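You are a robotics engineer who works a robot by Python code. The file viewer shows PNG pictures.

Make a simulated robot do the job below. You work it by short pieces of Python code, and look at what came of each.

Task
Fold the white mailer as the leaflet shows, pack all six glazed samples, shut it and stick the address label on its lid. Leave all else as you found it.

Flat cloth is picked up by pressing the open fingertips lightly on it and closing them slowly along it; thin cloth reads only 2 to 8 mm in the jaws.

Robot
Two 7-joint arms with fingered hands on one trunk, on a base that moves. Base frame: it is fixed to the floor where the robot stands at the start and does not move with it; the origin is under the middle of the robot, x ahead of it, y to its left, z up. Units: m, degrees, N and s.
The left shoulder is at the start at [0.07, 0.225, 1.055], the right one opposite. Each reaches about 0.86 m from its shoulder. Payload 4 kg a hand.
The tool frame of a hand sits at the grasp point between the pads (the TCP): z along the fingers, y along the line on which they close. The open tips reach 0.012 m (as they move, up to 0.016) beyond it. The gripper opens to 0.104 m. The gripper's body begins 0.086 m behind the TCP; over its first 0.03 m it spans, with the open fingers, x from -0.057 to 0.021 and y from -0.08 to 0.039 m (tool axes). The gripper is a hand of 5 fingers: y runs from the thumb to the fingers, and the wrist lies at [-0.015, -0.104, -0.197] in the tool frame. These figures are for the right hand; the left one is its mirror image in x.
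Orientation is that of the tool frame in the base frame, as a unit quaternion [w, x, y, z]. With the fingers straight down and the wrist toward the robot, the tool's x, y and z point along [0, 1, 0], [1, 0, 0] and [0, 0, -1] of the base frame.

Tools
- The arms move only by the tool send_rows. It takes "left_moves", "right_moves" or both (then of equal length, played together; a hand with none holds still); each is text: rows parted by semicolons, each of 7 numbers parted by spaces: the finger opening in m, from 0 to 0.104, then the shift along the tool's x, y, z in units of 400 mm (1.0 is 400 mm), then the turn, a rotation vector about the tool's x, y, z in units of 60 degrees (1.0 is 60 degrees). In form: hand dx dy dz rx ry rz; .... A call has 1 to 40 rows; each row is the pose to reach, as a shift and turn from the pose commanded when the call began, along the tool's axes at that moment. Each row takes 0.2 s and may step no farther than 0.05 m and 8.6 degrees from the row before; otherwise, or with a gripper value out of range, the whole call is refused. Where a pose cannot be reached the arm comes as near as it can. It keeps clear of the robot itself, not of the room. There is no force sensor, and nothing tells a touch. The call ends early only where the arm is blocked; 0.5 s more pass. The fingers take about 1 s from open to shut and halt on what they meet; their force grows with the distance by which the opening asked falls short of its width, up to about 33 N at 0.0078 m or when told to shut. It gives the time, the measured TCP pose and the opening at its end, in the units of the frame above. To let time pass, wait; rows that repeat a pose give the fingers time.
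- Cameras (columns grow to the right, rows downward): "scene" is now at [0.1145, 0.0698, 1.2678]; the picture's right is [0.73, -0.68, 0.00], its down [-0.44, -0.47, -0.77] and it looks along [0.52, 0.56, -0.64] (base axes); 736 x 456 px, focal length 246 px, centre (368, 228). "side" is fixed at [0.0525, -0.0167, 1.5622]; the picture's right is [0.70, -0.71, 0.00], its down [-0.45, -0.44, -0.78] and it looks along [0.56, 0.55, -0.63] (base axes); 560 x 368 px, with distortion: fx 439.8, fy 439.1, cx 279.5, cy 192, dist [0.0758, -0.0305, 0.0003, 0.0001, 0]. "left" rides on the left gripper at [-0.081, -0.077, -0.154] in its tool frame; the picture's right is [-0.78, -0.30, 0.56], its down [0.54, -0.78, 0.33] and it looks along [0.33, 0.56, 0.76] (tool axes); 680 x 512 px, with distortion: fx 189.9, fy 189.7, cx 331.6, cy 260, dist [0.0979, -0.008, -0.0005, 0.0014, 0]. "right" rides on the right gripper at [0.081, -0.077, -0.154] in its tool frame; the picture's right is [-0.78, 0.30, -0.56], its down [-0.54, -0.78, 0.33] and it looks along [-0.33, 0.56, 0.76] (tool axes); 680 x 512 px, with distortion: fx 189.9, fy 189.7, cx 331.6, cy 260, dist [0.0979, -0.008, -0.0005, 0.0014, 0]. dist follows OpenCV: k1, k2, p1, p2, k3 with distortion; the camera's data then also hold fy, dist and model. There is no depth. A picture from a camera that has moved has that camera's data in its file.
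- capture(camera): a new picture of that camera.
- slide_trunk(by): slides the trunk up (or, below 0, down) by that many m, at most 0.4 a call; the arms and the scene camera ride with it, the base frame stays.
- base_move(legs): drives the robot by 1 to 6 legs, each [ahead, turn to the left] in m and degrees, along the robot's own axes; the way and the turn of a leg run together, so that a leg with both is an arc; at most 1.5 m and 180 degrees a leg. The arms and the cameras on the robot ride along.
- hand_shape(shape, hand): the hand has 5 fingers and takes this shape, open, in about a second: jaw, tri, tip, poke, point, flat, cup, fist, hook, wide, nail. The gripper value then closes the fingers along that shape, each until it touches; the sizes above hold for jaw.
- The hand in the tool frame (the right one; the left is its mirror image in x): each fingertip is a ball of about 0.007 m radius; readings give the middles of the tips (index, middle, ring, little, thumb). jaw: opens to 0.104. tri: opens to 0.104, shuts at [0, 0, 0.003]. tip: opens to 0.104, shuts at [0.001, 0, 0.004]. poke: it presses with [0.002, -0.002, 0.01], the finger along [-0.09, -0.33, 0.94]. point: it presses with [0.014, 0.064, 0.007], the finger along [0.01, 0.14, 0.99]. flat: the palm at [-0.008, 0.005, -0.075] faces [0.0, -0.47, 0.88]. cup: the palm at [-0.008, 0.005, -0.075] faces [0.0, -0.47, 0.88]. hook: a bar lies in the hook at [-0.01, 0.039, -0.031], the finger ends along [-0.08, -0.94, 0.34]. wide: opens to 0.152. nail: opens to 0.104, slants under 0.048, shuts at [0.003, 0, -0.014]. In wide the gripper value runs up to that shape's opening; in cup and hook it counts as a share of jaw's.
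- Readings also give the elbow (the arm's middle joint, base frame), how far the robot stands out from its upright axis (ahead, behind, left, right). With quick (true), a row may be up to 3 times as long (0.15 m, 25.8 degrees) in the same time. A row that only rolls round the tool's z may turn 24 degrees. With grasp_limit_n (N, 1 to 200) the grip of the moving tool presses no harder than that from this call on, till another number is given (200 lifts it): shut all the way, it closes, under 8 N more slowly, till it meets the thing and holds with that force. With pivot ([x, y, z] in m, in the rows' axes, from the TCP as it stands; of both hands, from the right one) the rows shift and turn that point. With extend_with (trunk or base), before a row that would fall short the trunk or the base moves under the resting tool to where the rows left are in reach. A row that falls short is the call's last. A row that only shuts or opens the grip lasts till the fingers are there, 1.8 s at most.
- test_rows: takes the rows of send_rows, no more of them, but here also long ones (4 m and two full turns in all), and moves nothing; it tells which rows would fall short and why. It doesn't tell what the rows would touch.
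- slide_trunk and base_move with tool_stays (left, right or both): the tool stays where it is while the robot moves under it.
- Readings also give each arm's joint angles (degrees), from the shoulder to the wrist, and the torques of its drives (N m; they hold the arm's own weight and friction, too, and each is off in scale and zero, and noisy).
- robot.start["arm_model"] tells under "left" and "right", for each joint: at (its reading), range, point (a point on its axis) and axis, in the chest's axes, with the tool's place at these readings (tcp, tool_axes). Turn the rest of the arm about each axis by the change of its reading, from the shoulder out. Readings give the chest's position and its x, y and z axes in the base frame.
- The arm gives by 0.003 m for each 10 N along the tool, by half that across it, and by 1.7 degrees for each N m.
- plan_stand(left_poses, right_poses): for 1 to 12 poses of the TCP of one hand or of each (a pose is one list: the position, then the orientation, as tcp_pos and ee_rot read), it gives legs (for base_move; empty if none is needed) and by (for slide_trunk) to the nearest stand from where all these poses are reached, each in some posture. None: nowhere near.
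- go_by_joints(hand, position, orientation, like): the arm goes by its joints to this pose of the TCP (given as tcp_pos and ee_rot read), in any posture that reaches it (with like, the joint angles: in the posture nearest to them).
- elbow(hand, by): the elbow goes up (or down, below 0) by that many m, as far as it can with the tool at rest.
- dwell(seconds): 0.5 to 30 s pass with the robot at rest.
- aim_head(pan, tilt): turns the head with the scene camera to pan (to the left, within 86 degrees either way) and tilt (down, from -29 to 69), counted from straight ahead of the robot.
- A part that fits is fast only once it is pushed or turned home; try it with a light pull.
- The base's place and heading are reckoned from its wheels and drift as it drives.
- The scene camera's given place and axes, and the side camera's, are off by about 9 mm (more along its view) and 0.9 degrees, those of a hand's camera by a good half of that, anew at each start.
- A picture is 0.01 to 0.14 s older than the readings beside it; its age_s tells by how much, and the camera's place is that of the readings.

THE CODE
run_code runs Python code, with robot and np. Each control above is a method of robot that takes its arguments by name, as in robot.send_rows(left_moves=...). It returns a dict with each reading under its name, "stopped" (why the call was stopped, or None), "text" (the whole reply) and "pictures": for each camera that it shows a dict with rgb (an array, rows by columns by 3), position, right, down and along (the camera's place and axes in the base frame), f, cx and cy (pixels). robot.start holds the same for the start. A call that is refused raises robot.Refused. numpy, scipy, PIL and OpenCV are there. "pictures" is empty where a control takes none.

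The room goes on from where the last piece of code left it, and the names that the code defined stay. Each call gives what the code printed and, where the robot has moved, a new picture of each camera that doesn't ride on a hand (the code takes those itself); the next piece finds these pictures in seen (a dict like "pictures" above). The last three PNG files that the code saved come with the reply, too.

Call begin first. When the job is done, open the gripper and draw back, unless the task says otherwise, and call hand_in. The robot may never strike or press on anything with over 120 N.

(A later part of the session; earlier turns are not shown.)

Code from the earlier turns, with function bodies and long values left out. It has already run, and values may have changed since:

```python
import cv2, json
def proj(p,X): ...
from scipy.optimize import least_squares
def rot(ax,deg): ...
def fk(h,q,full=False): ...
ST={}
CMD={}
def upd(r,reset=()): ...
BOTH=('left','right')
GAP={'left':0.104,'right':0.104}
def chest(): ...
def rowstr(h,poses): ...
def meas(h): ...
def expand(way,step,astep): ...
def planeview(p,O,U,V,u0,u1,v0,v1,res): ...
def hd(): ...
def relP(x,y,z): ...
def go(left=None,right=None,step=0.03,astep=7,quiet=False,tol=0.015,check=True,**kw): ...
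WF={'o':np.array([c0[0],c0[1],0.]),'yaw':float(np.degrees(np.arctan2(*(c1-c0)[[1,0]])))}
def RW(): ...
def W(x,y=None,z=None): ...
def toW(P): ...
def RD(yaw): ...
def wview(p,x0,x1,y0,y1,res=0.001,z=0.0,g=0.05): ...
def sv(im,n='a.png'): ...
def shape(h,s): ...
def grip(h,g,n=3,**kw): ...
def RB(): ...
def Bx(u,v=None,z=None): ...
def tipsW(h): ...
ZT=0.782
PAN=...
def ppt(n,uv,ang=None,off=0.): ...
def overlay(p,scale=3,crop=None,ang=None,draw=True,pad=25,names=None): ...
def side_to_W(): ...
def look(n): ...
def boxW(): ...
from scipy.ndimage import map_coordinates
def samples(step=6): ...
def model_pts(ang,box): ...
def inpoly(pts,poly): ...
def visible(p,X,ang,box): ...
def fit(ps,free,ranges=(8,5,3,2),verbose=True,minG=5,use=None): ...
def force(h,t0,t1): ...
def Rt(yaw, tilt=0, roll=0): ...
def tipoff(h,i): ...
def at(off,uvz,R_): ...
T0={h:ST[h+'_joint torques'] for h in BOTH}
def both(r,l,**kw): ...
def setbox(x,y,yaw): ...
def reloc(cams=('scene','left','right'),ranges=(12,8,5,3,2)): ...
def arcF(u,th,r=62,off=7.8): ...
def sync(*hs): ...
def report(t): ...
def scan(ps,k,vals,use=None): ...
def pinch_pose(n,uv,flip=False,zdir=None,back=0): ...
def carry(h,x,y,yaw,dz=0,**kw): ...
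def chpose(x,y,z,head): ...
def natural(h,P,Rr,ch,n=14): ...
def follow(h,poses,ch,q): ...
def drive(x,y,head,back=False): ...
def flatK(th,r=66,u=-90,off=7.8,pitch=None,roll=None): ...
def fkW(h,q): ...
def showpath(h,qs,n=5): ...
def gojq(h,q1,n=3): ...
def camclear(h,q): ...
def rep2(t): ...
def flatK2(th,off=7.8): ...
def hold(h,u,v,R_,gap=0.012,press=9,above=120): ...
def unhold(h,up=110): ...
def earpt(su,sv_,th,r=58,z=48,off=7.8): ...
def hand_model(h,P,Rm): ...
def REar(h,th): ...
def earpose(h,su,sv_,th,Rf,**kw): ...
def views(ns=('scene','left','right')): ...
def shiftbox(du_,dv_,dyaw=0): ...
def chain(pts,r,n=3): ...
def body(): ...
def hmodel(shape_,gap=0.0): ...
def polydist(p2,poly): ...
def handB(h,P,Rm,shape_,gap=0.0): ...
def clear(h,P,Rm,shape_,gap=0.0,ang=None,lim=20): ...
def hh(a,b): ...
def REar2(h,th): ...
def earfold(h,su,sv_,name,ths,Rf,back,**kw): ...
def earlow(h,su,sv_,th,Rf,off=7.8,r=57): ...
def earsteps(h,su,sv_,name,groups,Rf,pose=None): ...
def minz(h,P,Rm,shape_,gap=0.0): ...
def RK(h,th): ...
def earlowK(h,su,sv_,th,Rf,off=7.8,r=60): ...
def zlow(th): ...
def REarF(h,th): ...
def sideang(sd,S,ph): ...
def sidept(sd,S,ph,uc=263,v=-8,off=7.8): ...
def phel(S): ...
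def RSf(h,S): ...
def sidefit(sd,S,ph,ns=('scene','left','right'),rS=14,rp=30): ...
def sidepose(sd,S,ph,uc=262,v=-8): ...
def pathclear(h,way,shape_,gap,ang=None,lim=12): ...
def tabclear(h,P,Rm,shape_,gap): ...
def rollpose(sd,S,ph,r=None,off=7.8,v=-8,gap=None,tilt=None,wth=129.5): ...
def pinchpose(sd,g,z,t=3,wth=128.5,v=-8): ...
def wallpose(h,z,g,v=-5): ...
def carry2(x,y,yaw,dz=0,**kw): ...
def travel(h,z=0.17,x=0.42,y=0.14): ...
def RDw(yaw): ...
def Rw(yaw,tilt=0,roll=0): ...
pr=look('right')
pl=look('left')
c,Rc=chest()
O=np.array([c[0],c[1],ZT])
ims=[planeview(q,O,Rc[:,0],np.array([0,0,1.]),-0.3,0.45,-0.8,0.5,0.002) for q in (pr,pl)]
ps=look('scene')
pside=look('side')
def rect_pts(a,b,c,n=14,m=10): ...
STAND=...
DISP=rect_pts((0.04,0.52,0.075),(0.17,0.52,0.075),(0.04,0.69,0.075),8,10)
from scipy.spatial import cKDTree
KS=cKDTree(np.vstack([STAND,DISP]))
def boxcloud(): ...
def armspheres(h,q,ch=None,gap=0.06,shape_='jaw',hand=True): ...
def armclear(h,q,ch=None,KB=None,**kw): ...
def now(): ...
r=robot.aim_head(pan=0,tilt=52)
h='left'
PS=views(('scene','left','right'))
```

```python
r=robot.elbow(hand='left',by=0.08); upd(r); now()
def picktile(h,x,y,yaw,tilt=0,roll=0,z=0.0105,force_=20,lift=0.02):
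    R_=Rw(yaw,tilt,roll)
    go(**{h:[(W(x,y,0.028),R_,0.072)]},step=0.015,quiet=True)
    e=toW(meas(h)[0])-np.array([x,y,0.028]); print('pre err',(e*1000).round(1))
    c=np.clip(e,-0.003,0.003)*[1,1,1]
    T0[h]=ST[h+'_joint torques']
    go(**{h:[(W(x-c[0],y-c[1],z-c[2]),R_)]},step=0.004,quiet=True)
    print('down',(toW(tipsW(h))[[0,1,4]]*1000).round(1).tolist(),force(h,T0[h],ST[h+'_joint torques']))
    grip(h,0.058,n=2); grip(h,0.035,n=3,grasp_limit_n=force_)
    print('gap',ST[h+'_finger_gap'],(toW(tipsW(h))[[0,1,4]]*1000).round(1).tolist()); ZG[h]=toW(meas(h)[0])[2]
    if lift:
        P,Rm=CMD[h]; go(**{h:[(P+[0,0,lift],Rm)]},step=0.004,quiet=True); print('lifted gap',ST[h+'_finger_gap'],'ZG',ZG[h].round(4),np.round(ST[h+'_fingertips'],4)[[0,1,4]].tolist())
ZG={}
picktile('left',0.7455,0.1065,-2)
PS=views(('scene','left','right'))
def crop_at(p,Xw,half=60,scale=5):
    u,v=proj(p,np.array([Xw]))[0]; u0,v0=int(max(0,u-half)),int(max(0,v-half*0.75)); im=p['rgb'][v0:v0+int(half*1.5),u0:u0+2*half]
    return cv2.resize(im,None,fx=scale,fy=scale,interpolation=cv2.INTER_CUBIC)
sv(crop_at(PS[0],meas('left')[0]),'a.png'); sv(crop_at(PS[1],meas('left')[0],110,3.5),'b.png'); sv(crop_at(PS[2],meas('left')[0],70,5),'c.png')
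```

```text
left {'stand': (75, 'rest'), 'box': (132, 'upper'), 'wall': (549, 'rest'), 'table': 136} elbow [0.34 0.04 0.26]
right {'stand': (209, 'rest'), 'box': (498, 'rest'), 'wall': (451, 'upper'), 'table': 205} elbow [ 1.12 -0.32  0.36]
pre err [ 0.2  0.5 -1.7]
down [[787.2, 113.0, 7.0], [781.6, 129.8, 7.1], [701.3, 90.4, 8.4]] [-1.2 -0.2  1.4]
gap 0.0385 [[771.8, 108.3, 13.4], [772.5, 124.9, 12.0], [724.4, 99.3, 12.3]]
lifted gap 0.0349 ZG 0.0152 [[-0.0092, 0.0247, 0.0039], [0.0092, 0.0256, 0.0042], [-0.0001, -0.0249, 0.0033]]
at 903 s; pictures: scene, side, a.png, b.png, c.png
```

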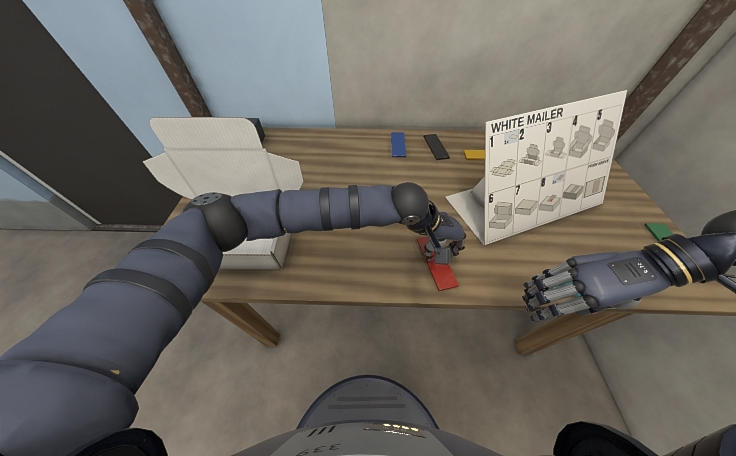

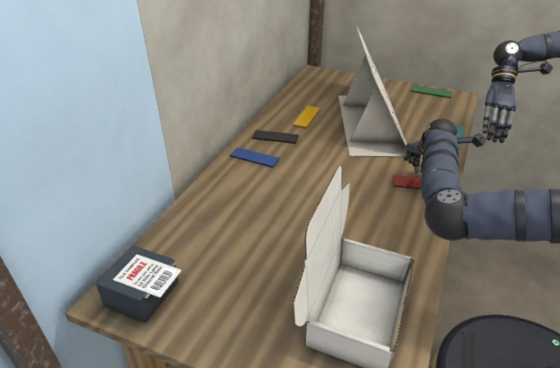

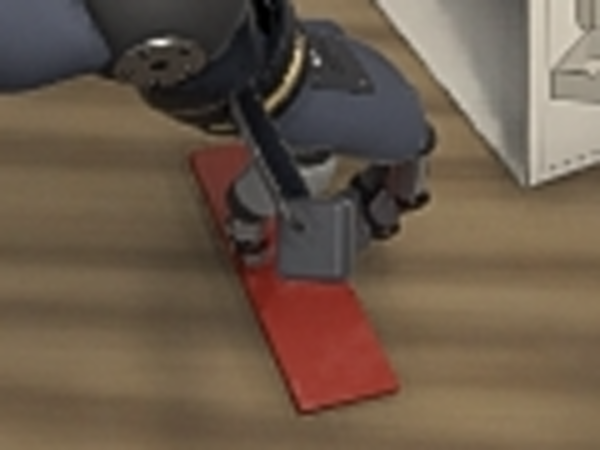

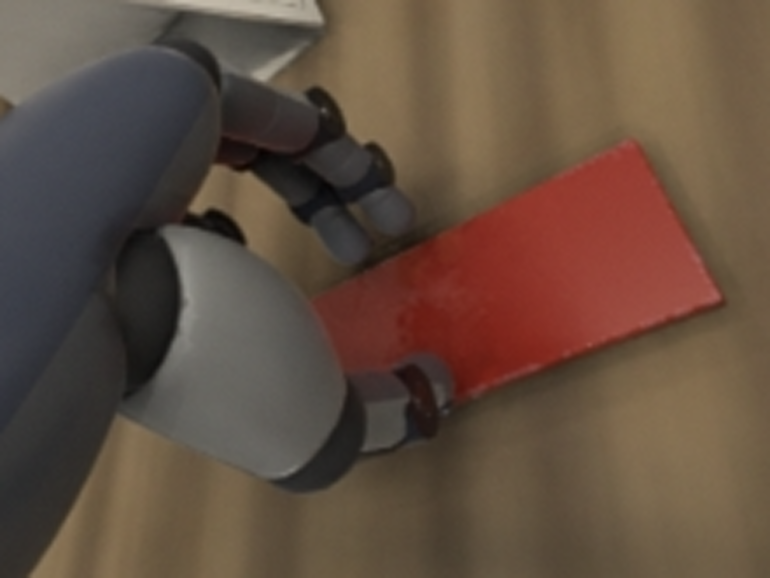

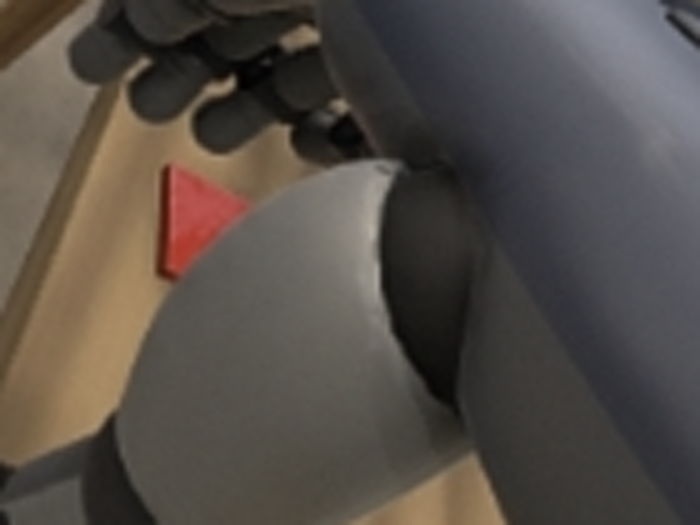

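```python
print(WF)
def RDw(yaw): return RD(yaw)
def travel(h,z=0.17,x=0.42,y=0.14):
    s=1 if h=='left' else -1
    return (relP(x,s*y,ZT+z),RD(hd()-WF['yaw']-s*55))
print((RW().T@Rw(0)).round(2))
grip('left',0.075,grasp_limit_n=200)
go(left=[(W(0.74,0.105,0.07),CMD['left'][1])],right=[(W(0.90,0.0,0.06),Rw(195,20,0),0.08)],quiet=True)
PS=views(('scene','left','right'))
sv(np.hstack([wview(q,0.65,0.85,0,0.22,res=0.0005,z=0.006,g=0.05) for q in PS]),'b.png')
sv(crop_at(PS[2],W(0.745,0.1,0),70,6),'c.png')
```

```text
{'o': array([ 0.4012, -0.0005,  0.    ]), 'yaw': np.float64(21.605453215294133)}
[[ 0.  1.  0.]
 [ 1.  0.  0.]
 [ 0.  0. -1.]]
at 905 s; pictures: scene, side, b.png, c.png
```

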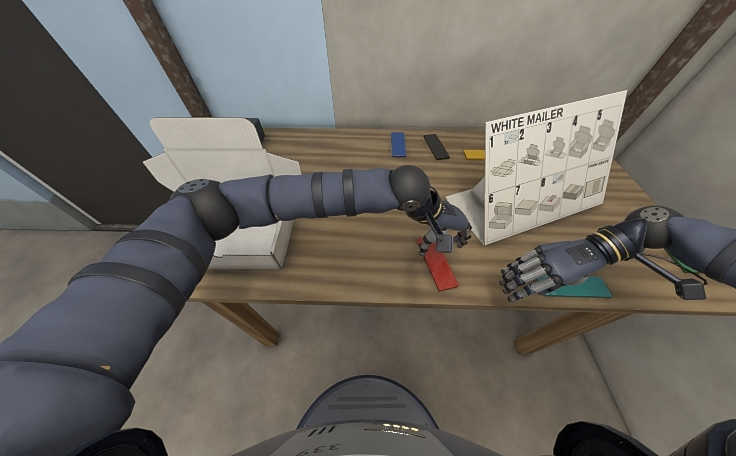

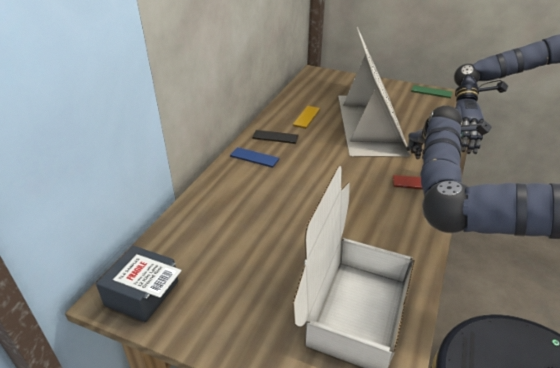

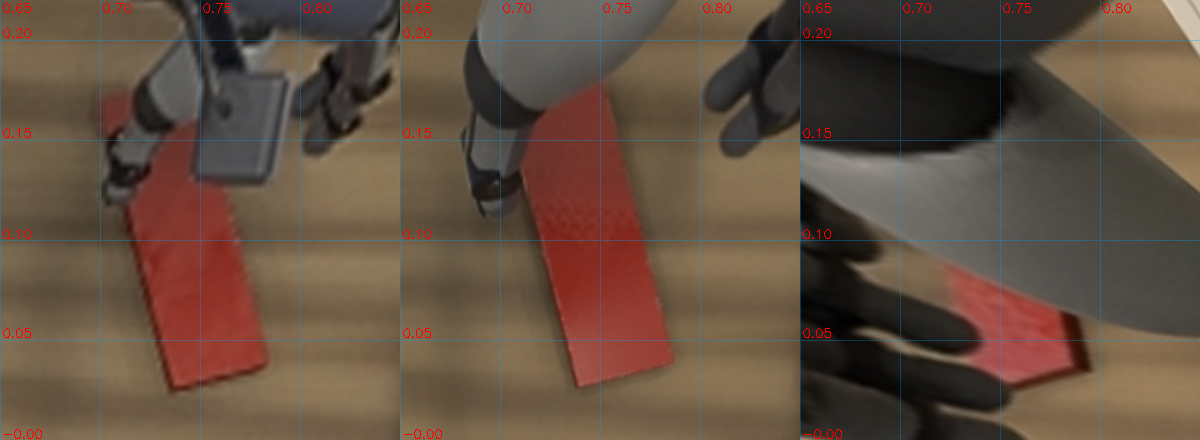

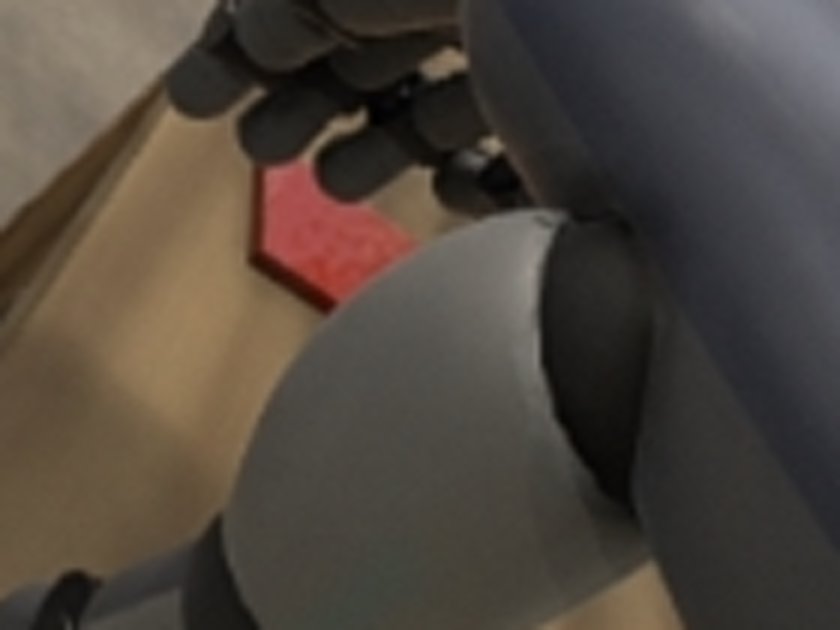

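```python
def picktile(h,x,y,yaw,tilt=1.2,roll=0,z=0.0075,force_=12,lift=0.02,shut=0.042):
    R_=Rw(yaw,tilt,roll)
    go(**{h:[(W(x,y,0.028),R_,0.070)]},step=0.015,quiet=True)
    e=toW(meas(h)[0])-np.array([x,y,0.028]); print('pre err',(e*1000).round(1))
    c=np.clip(e,-0.003,0.003)
    T0[h]=ST[h+'_joint torques']
    go(**{h:[(W(x-c[0],y-c[1],z-c[2]),R_)]},step=0.004,quiet=True)
    print('down',(toW(tipsW(h))[[0,1,4]]*1000).round(1).tolist(),force(h,T0[h],ST[h+'_joint torques']))
    grip(h,0.056,n=2); grip(h,shut,n=3,grasp_limit_n=force_)
    print('gap',ST[h+'_finger_gap'],(toW(tipsW(h))[[0,1,4]]*1000).round(1).tolist()); ZG[h]=toW(meas(h)[0])[2]
    if lift:
        P,Rm=CMD[h]; go(**{h:[(P+[0,0,lift],Rm)]},step=0.003,quiet=True); print('lifted gap',ST[h+'_finger_gap'],'ZG',ZG[h].round(4),np.round(ST[h+'_fingertips'],4)[[0,1,4]].tolist())
go(right=[(W(0.88,-0.04,0.03),Rw(195,25,0),0.08)],quiet=True)
picktile('left',0.7446,0.1058,14)
PS=views(('scene','left','right'))
sv(crop_at(PS[0],meas('left')[0]),'a.png'); sv(crop_at(PS[1],meas('left')[0],110,3.5),'b.png'); sv(crop_at(PS[2],meas('left')[0],70,5),'c.png')
```

```text
pre err [ 0.1  0.  -1.8]
down [[787.6, 107.8, 7.8], [783.5, 125.4, 7.5], [702.8, 95.9, 7.5]] [-0.6  0.8  4.5]
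gap 0.0449 [[774.4, 104.9, 8.4], [768.9, 121.6, 7.9], [712.9, 98.7, 8.3]]
lifted gap 0.0404 ZG 0.0116 [[-0.0093, 0.0283, 0.0044], [0.0097, 0.0281, 0.0042], [-0.0004, -0.0287, 0.0027]]
at 913 s; pictures: scene, side, a.png, b.png, c.png
```

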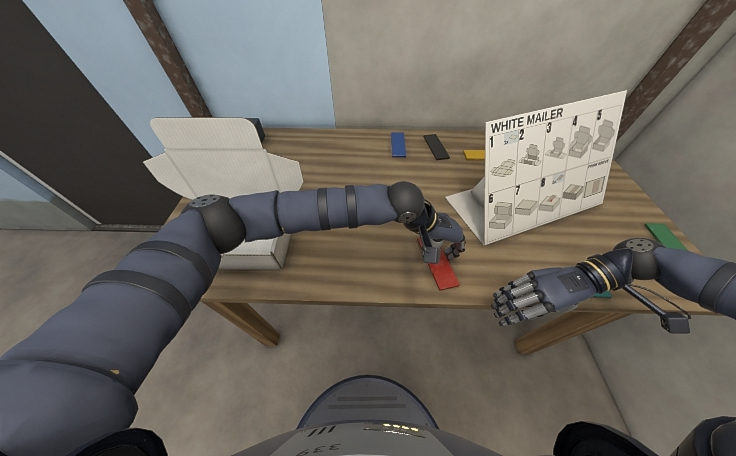

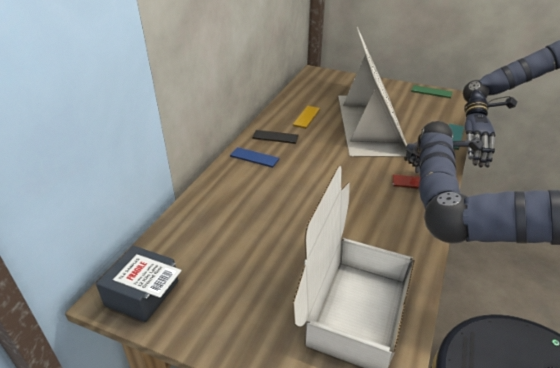

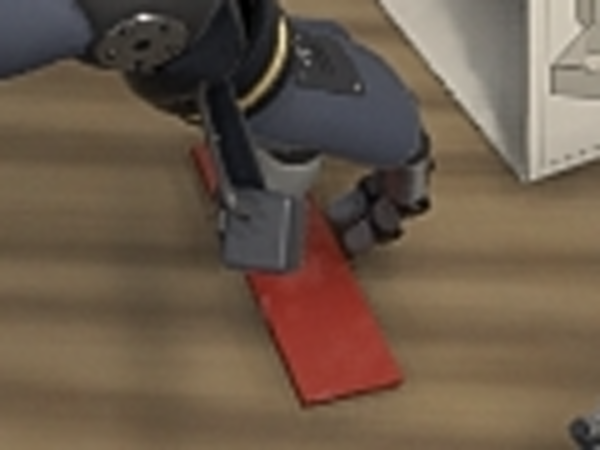

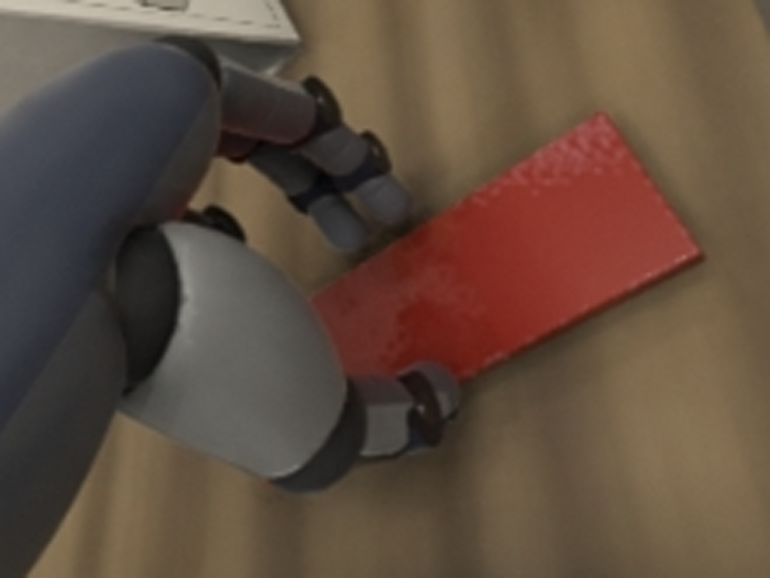

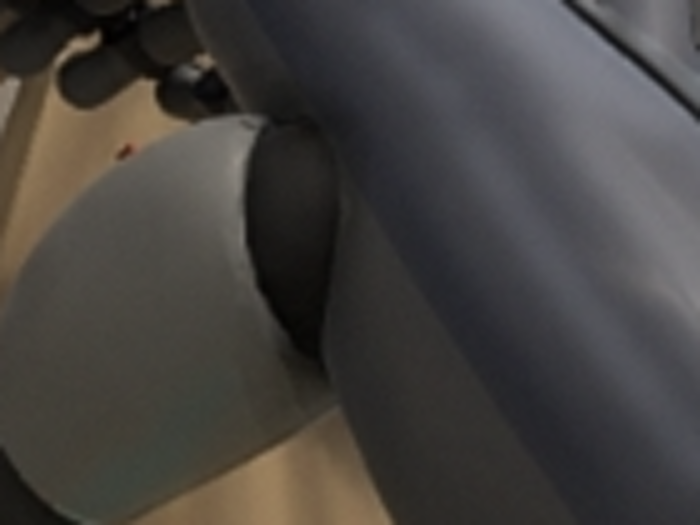

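```python
h='left'; grip(h,0.07,grasp_limit_n=200)
go(left=[(W(0.70,0.06,0.12),Rw(10,0,0))],right=[(W(0.86,-0.02,0.07),Rw(215,10,0),0.08)],quiet=True)
shape(h,'nail')
ims=[]
for g in (0.07,0.062,0.058,0.055,0.052,0.049,0.046):
    grip(h,g,n=4); t=np.array(ST['left_fingertips'])*1000; print(g,ST['left_finger_gap'],t[0].round(1),t[4].round(1),'between',(t[0,1]-t[4,1]-14).round(1))
    if g in(0.062,0.055,0.052,0.046): ims.append(crop_at(look('scene'),meas(h)[0],40,5))
sv(np.vstack([np.hstack(ims[:2]),np.hstack(ims[2:])]),'a.png')
sv(crop_at(look('right'),meas(h)[0],70,6),'b.png')
```

```text
0.07 0.071 [-0.2 41.3  3.3] [  1.5 -43.2   2.1] between 70.5
0.062 0.0454 [-0.9 31.  -9.2] [ -1.9 -30.3  -9.3] between 47.3
0.058 0.058 [ 0.1 36.  -5.7] [ -0.1 -37.2  -6.4] between 59.2
0.055 0.0542 [ 0.5 33.7 -9.7] [  0.4 -35.7 -10. ] between 55.4
0.052 0.0524 [ -0.2  33.4 -11.6] [ -0.3 -34.5 -12. ] between 53.9
0.049 0.0497 [ -1.1  31.6 -13.2] [ -0.6 -31.4 -12.9] between 49.0
0.046 0.0459 [ -1.5  30.5 -13.5] [ -1.2 -30.  -14.1] between 46.5
at 926 s; pictures: scene, side, a.png, b.png
```

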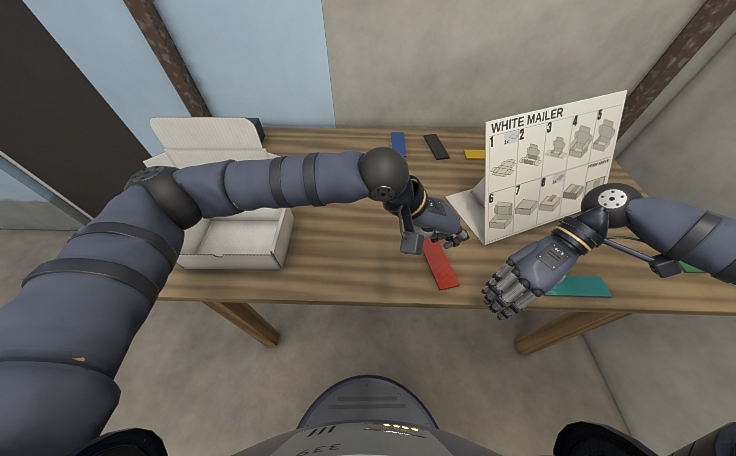

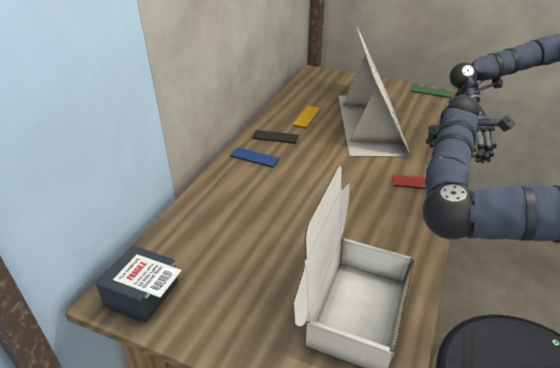

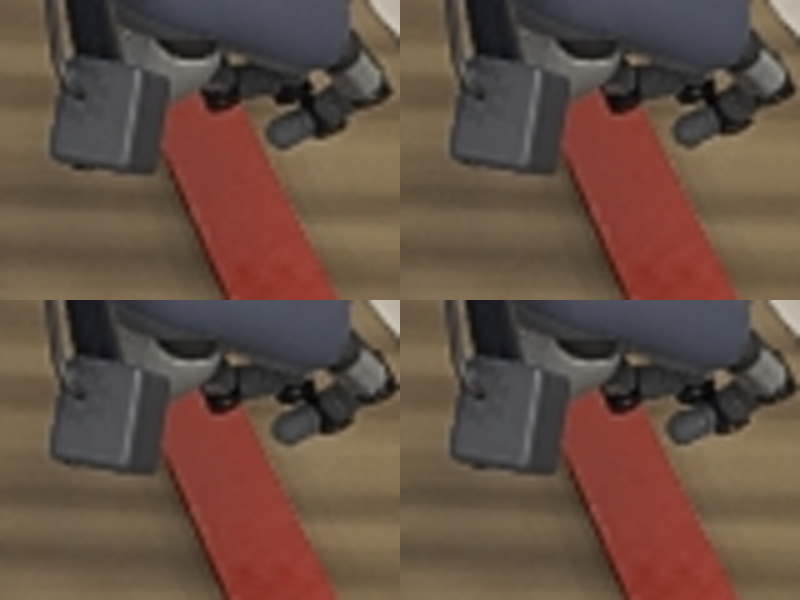

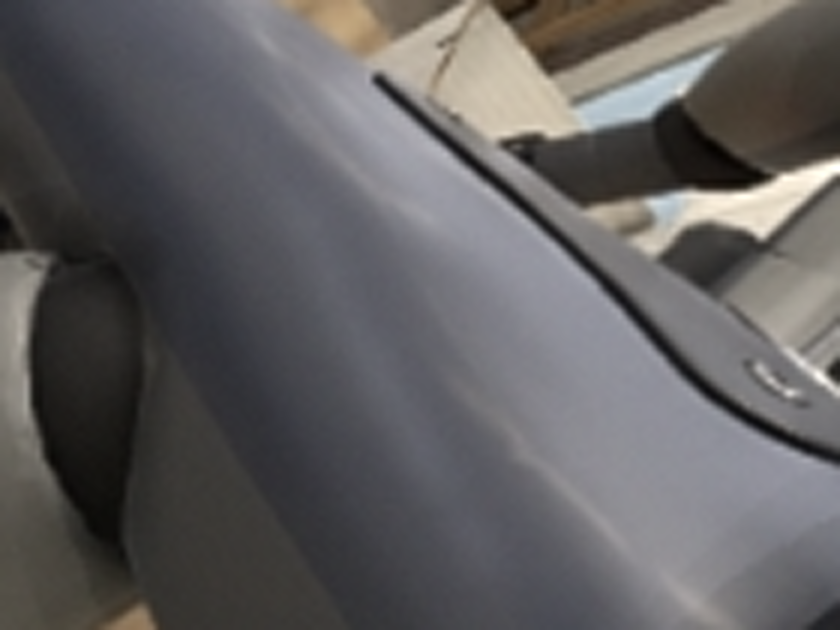

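```python
grip(h,0.056,n=4); print(np.round(ST['left_fingertips'],4)[[0,4]])
go(left=[(W(0.7446,0.1058,0.035),Rw(14))],right=[(W(0.88,-0.08,0.05),Rw(200,15,0),0.08)],quiet=True)
from scipy.spatial import ConvexHull
TL,TW,TT=0.150,0.050,0.006
def tilecorners(x,y,yaw,z0=0.,L_=None,W_=None,T_=None):
    L_=L_ or TL; W_=W_ or TW; T_=T_ or TT
    c,s=np.cos(np.radians(yaw)),np.sin(np.radians(yaw)); o=[]
    for z in (z0+T_,z0):
        for a,b in((1,1),(1,-1),(-1,-1),(-1,1)): o.append(W(x+a*L_/2*c-b*W_/2*s,y+a*L_/2*s+b*W_/2*c,z))
    return np.array(o)
def chroma(im):
    im=im.astype(np.float32); s=im.sum(-1,keepdims=True)+30; return np.concatenate([im/s*3,0.35*np.log(s/3)],-1)
def tilefit(PS,x,y,yaw,z0=0.,dims=False,ranges=(8,5,3,2),show=True):
    X=np.array([x*1000,y*1000,yaw,TL*1000,TW*1000,TT*1000]); nf=6 if dims else 3
    def pts(X,sel):
        C=tilecorners(X[0]/1000,X[1]/1000,X[2],z0,X[3]/1000,X[4]/1000,X[5]/1000)
        return np.array([C[i]*(1-s)+C[j]*s for i,j,s in sel])
    for rg in ranges:
        cons=[]
        for p in PS:
            C=tilecorners(X[0]/1000,X[1]/1000,X[2],z0,X[3]/1000,X[4]/1000,X[5]/1000); uv=proj(p,C); hh_,ww=p['rgb'].shape[:2]
            hv=list(ConvexHull(uv).vertices); sel=[]
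            for i,j in zip(hv,hv[1:]+hv[:1]):
                n=int(np.linalg.norm(C[i]-C[j])/0.004)
                if n>4: sel+=[(i,j,s) for s in np.linspace(0.08,0.92,n)]
            Q=proj(p,pts(X,sel)); Q2=proj(p,pts(X,[(i,j,s+0.01) for i,j,s in sel])); d=Q2-Q; d/=np.linalg.norm(d,axis=1)[:,None]; nn=np.c_[d[:,1],-d[:,0]]
            nn*=np.sign(((Q-uv.mean(0))*nn).sum(1))[:,None]
            im=cv2.GaussianBlur(p['rgb'].astype(np.float32),(0,0),0.5); rgb=lambda q:np.stack([map_coordinates(im[...,k],[q[...,1],q[...,0]],order=1,mode='nearest') for k in range(3)],-1)
            ts=np.arange(-rg-1,rg+1.01,0.25); pr=rgb(Q[:,None]+nn[:,None]*ts[None,:,None]); G=np.linalg.norm(pr[:,8:]-pr[:,:-8],axis=2)/2; tt=ts[4:-4]
            def wood(c): return (c[...,0]>c[...,1]*1.08)&(c[...,0]<c[...,1]*1.42)&(c[...,1]>c[...,2]*1.12)&(c[...,1]<c[...,2]*1.85)&(c[...,0]>45)
            def white(c): return (c.min(-1)>0.78*c.max(-1))&(c.mean(-1)>85)
            o=rgb(Q[:,None]+nn[:,None]*(tt[None,:,None]+2.5)); i_=rgb(Q[:,None]+nn[:,None]*(tt[None,:,None]-2.0))
            bg=wood if z0==0 else white
            G=G*bg(o)*(~bg(i_)); k=np.argmax(G*(1-0.3*np.abs(tt)/rg),1); gm=G[np.arange(len(Q)),k]
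            ok=(gm>5)&(k>0)&(k<len(tt)-1)&(Q[:,0]>5)&(Q[:,0]<ww-5)&(Q[:,1]>5)&(Q[:,1]<hh_-5)
            cons.append(([s for s,o_ in zip(sel,ok) if o_],(Q+nn*tt[k][:,None])[ok],nn[ok]))
        X0=X.copy()
        def f(v):
            Y=X0.copy(); Y[:nf]+=v
            return np.concatenate([v*0.02]+[((proj(p,pts(Y,s))-tg)*nn).sum(1) for p,(s,tg,nn) in zip(PS,cons) if len(s)])
        s=least_squares(f,np.zeros(nf),loss='cauchy',f_scale=max(0.4,rg/6),max_nfev=20); X[:nf]+=s.x
    print('tile',X.round(1),'n',[len(c[0]) for c in cons],'med',np.median(np.abs(s.fun)).round(2))
    if show:
        ims=[]
        for p in PS:
            C=tilecorners(X[0]/1000,X[1]/1000,X[2],z0); E=np.vstack([np.linspace(C[i],C[(i+1)%4],8) for i in range(4)]); uv=proj(p,E); c=uv.mean(0); half=max(np.abs(uv-c).max()+12,25); sc=400/(2*half)
            M=np.array([[sc,0,200-sc*c[0]],[0,sc,200-sc*c[1]]]); im=cv2.warpAffine(np.ascontiguousarray(p['rgb']),M,(400,400),flags=cv2.INTER_CUBIC)
            cv2.polylines(im,[((uv*sc+M[:,2])*16).astype(np.int32)],True,(0,255,255),1,cv2.LINE_AA,4); ims.append(im)
        sv(np.hstack(ims),'t.png')
    return X[0]/1000,X[1]/1000,X[2]
PS=views(('scene','left','right'))
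tilefit(PS,0.7446,0.1058,104,dims=True)
for p in PS[:2]: tilefit([p],0.7446,0.1058,104,show=False)
```

```text
[[ 0.0001  0.0355 -0.0084]
 [-0.0003 -0.0356 -0.0095]]
tile [746.5 107.3 104.  148.6  49.4   2.5] n [74, 71, 15] med 0.02
tile [743.5 104.9 104.8 150.   50.    6. ] n [73] med 0.04
tile [745.6 108.  105.2 150.   50.    6. ] n [68] med 0.26
at 928 s; pictures: scene, side, t.png
```

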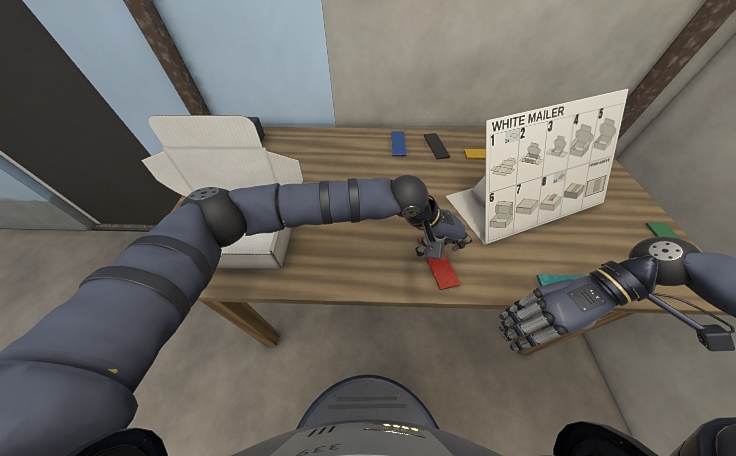

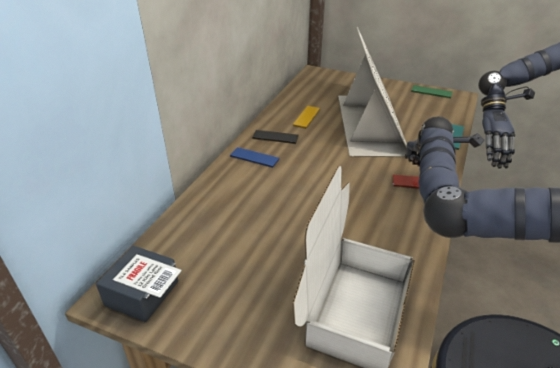

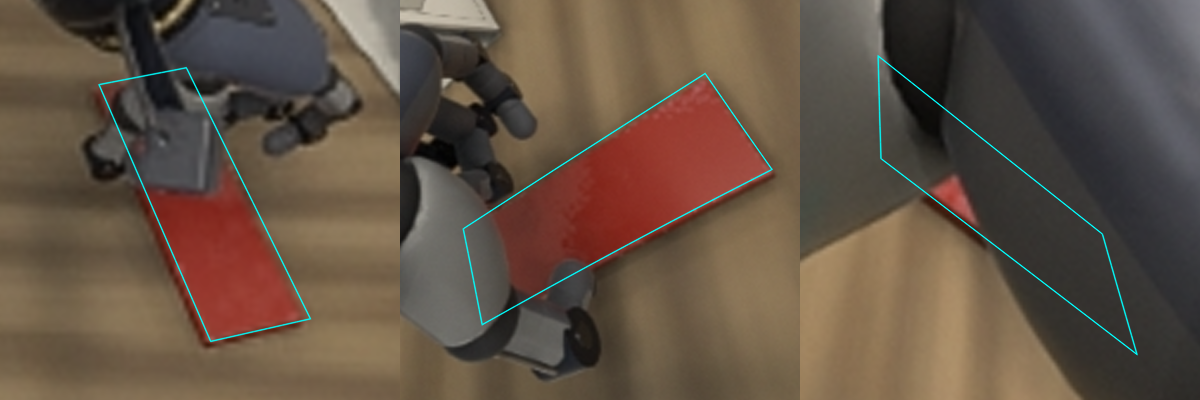

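```python
def nailpick(h,x,y,yaw,force_=8,lift=0.016,tilt=0,roll=0,press=0.003,g0=0.056):
    R_=Rw(yaw,tilt,roll); zt=lambda g:np.interp(g,[0.046,0.049,0.052,0.055,0.058],[-0.0140,-0.0131,-0.0118,-0.0098,-0.006])
    Pt=lambda z,g,c=np.zeros(3):W(x-c[0],y-c[1],z-c[2])-R_@np.array([0,0,zt(g)])
    go(**{h:[(Pt(0.022,g0),R_,g0)]},step=0.012,quiet=True)
    mid=toW(tipsW(h))[[0,4]].mean(0); e=toW(meas(h)[0])-toW(CMD[h][0]); print('pre err',(e*1000).round(1),'mid',(mid*1000).round(1))
    c=np.clip(e,-0.003,0.003)
    T0[h]=ST[h+'_joint torques']
    go(**{h:[(Pt(0.007-press,g0,c),R_)]},step=0.004,quiet=True)
    print('down',(toW(tipsW(h))[[0,4]]*1000).round(1).tolist(),force(h,T0[h],ST[h+'_joint torques']))
    P1=Pt(0.007-press,0.047,c)
    rows=[(P1,R_,0.040)]*4
    r=robot.send_rows(**{h+'_moves':rowstr(h,rows)},grasp_limit_n=force_); upd(r); CMD[h]=[P1,R_]; GAP[h]=0.040
    print('gap',ST[h+'_finger_gap'],(toW(tipsW(h))[[0,4]]*1000).round(1).tolist(),force(h,T0[h],ST[h+'_joint torques'])); ZG[h]=toW(meas(h)[0])[2]
    if lift:
        go(**{h:[(P1+[0,0,lift],R_)]},step=0.004,quiet=True); print('lifted gap',ST[h+'_finger_gap'],'ZG',ZG[h].round(4),np.round(ST[h+'_fingertips'],4)[[0,4]].tolist())
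nailpick('left',0.7458,0.1075,14.5)
PS=views(('scene','left','right'))
sv(crop_at(PS[0],meas('left')[0]),'a.png'); sv(crop_at(PS[1],meas('left')[0],110,3.5),'b.png'); sv(crop_at(PS[2],meas('left')[0],70,5),'c.png')
```

```text
pre err [-0.5  1.  -1.6] mid [745.3 108.4  20.8]
down [[780.1, 116.7, 7.0], [711.3, 98.9, 7.9]] [-2.2 -0.5  5. ]
gap 0.0432 [[776.0, 113.1, 6.4], [717.4, 98.8, 5.9]] [0.4 0.2 3.9]
lifted gap 0.0461 ZG -0.008 [[-0.001, 0.0305, -0.0129], [-0.0009, -0.0302, -0.014]]
at 933 s; pictures: scene, side, a.png, b.png, c.png
```

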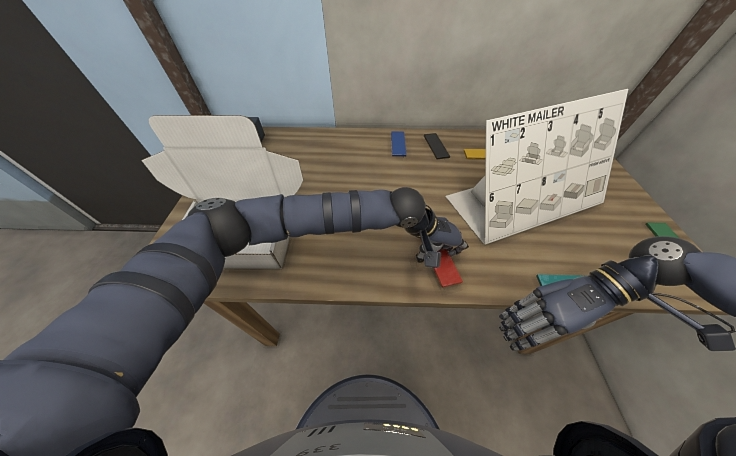

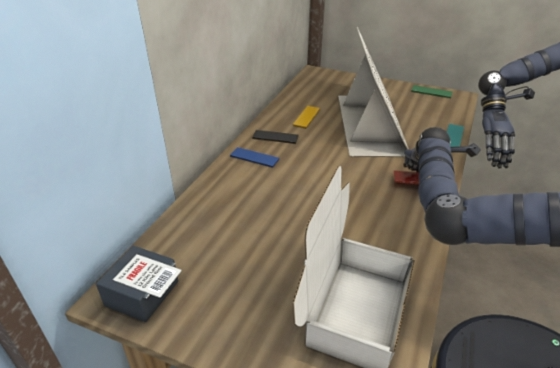

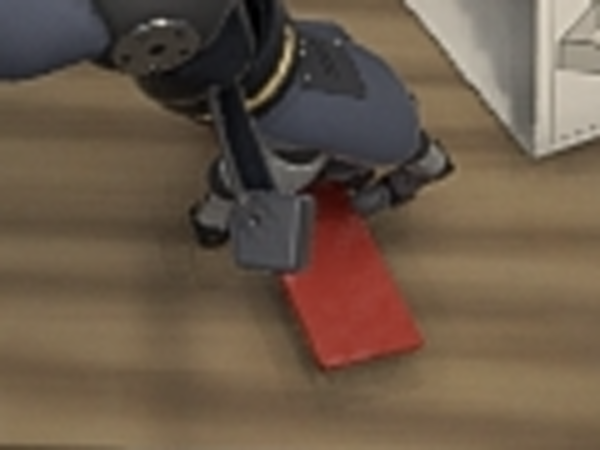

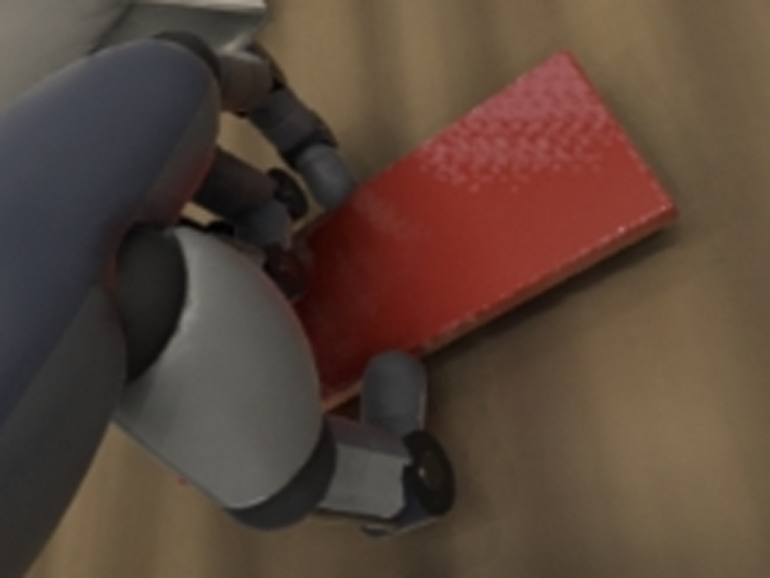

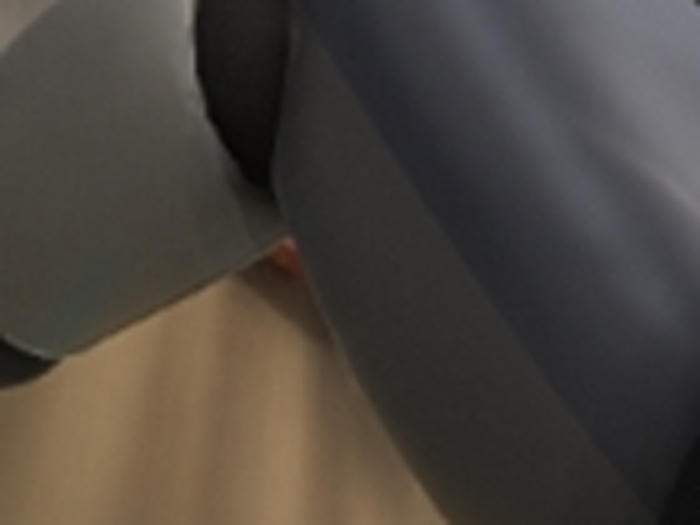

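```python
def heldpts(par):
    # tile corners in tool frame: par=(x,y,z of centre mm, pitch about y, yaw about z, roll about x)
    C=np.array([[a*TL/2,b*TW/2,c*TT/2] for c in(-1,1) for a,b in((1,1),(1,-1),(-1,-1),(-1,1))])
    return C@(rot([0,0,1],par[4])@rot([0,1,0],par[3])@rot([1,0,0],par[5])).T+np.array(par[:3])/1000
def heldshow(h,PS,par,name='t.png'):
    P,Rm=meas(h); C=P+heldpts(par)@Rm.T; ims=[]
    for p in PS:
        E=np.vstack([np.linspace(C[i],C[(i+1)%4],8) for i in range(4)]); uv=proj(p,E); c=uv.mean(0); half=max(np.abs(uv-c).max()+12,25); sc=500/(2*half)
        M=np.array([[sc,0,250-sc*c[0]],[0,sc,250-sc*c[1]]]); im=cv2.warpAffine(np.ascontiguousarray(p['rgb']),M,(500,500),flags=cv2.INTER_CUBIC)
        cv2.polylines(im,[((uv*sc+M[:,2])*16).astype(np.int32)],True,(0,255,255),1,cv2.LINE_AA,4); ims.append(im)
    sv(np.hstack(ims),name)
HP=[0,0,-12,0,0,0]
heldshow('left',views(('scene','left')),HP,'a.png')
P,Rm=CMD[h]
go(left=[(P+RW()@np.array([-0.06,0.0,0]),Rm),(P+RW()@np.array([-0.12,0.03,0]),Rw(30))],step=0.015,astep=4,quiet=True)
r=robot.dwell(seconds=4); upd(r); print(ST['left_finger_gap'],np.round(ST[h+'_fingertips'],4)[[0,4]].tolist())
heldshow('left',views(('scene','left')),HP,'b.png')
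```

```text
0.0461 [[-0.001, 0.0305, -0.0129], [-0.0009, -0.0302, -0.014]]
at 939 s; pictures: scene, side, a.png, b.png
```

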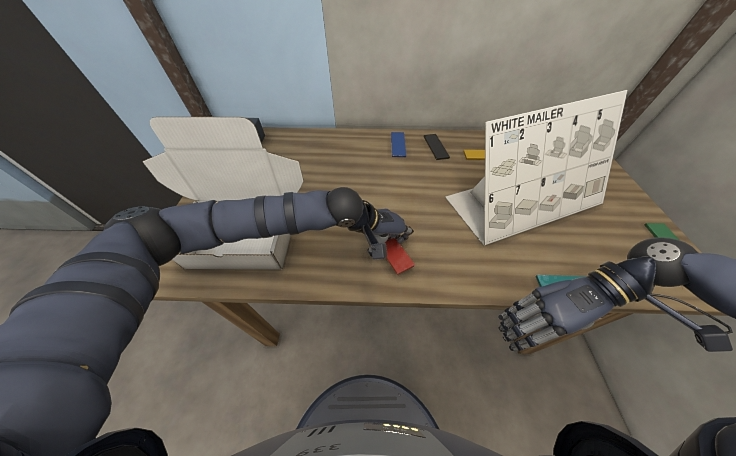

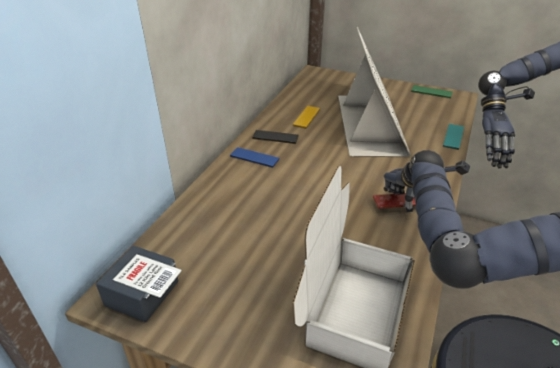

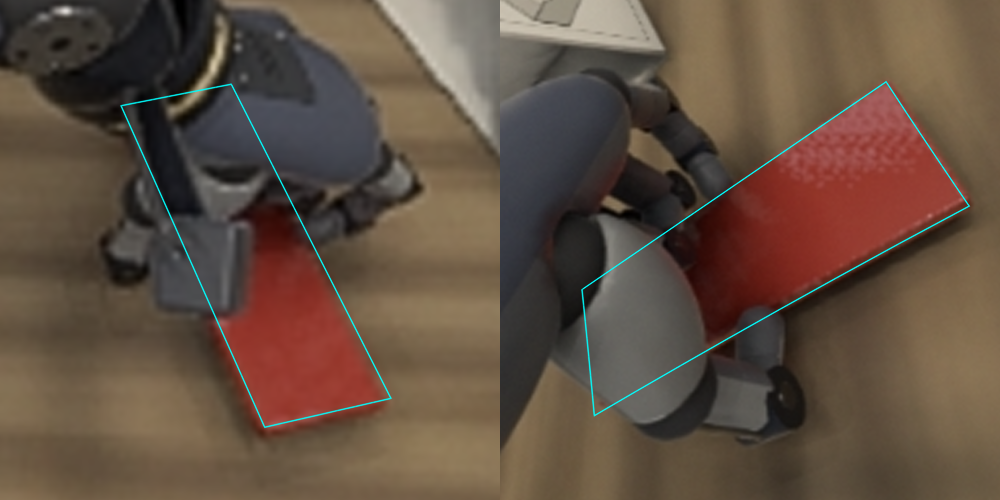

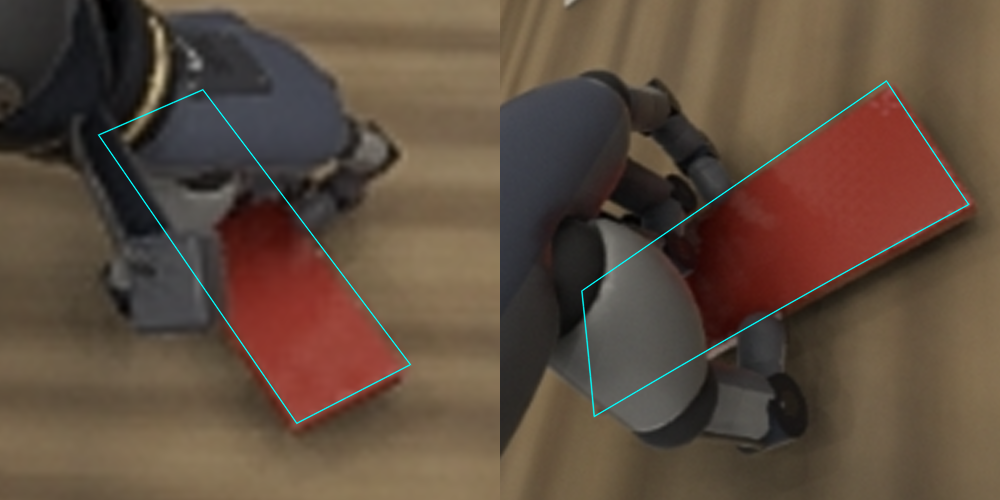

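```python
def boxtile(h,z,u=0,v=-3.0,yaw=90): return (Bx(u,v,z),Rt(yaw,0,0))
way=[(W(0.53,0.125,0.03),Rw(75)),(W(0.48,0.12,0.095),Rw(90.5)),boxtile(h,95,v=-25),boxtile(h,95)]
print(pathclear(h,way,'nail',0.046,lim=20))
Q=follow(h,expand({h:way+[boxtile(h,-6)]},0.05,12)[h],chest(),ST[h+'_joint angles']); KB=cKDTree(boxcloud())
for q in Q[::3]: print(q.round(0),armclear(h,q,KB=KB,hand=False))
go(left=way,step=0.015,astep=4); now()
fit(views(('scene','left')),['x','y','yaw','F','K'],ranges=(5,3,2))
print(clear(h,*boxtile(h,-6),'nail',0.046),clear(h,*boxtile(h,-2),'nail',0.056))
go(left=[boxtile(h,90),boxtile(h,25)],step=0.01)
PS=views(('scene','left')); heldshow(h,PS,HP,'b.png'); sv(overlay(PS[1],1.5),'a.png')
```

```text
{'index-D': 16}
[ 68.  26. -88. 107.  48. -57.  37.] {'stand': (319, 'fore'), 'box': (99, 'fore'), 'wall': (600, 'fore'), 'table': 167}
[ 64.  32. -84. 120.  33. -80.  70.] {'stand': (366, 'fore'), 'box': (114, 'fore'), 'wall': (649, 'fore'), 'table': 162}
[ 68.  46. -75. 130.  41. -91.  77.] {'stand': (437, 'fore'), 'box': (167, 'fore'), 'wall': (660, 'fore'), 'table': 211}
[ 65.  72. -71. 128.  49. -69.  60.] {'stand': (511, 'fore'), 'box': (179, 'fore'), 'wall': (656, 'fore'), 'table': 247}
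[ 61.  75. -73. 119.  50. -59.  52.] {'stand': (469, 'fore'), 'box': (142, 'fore'), 'wall': (632, 'fore'), 'table': 215}
left err mm [-1.1  1.8  0.3] deg [ 0.   0.5 -0.3] gap 0.0434 q [62.4, 75.0, -68.0, 120.3, 54.1, -63.2, 49.3]
left {'stand': (318, 'rest'), 'box': (23, 'rest'), 'wall': (508, 'index'), 'table': 161} elbow [ 0.03 -0.2   0.3 ]
right {'stand': (210, 'rest'), 'box': (474, 'rest'), 'wall': (447, 'upper'), 'table': 126} elbow [ 1.13 -0.27  0.35]
fit n 922 med 0.16 (array([0.2404, 0.1526]), np.float64(0.66)) {'F': 85.9, 'K': 89.0}
{'body-F': 17, 'index-B': -2, 'index-K': 11, 'rest-B': 13, 'thumb-B': -1, 'thumb-F': 12} {'index-B': 2, 'index-K': 6, 'rest-B': 17, 'thumb-B': 3, 'thumb-F': 8}
left err mm [-1.4  2.5 -0.8] deg [ 0.   0.4 -0.4] gap 0.0434 q [58.4, 73.3, -75.6, 116.8, 44.5, -54.7, 54.5]
left crop (0, 0, 660, 499) scale 1.5
at 948 s; pictures: scene, side, b.png, a.png
```

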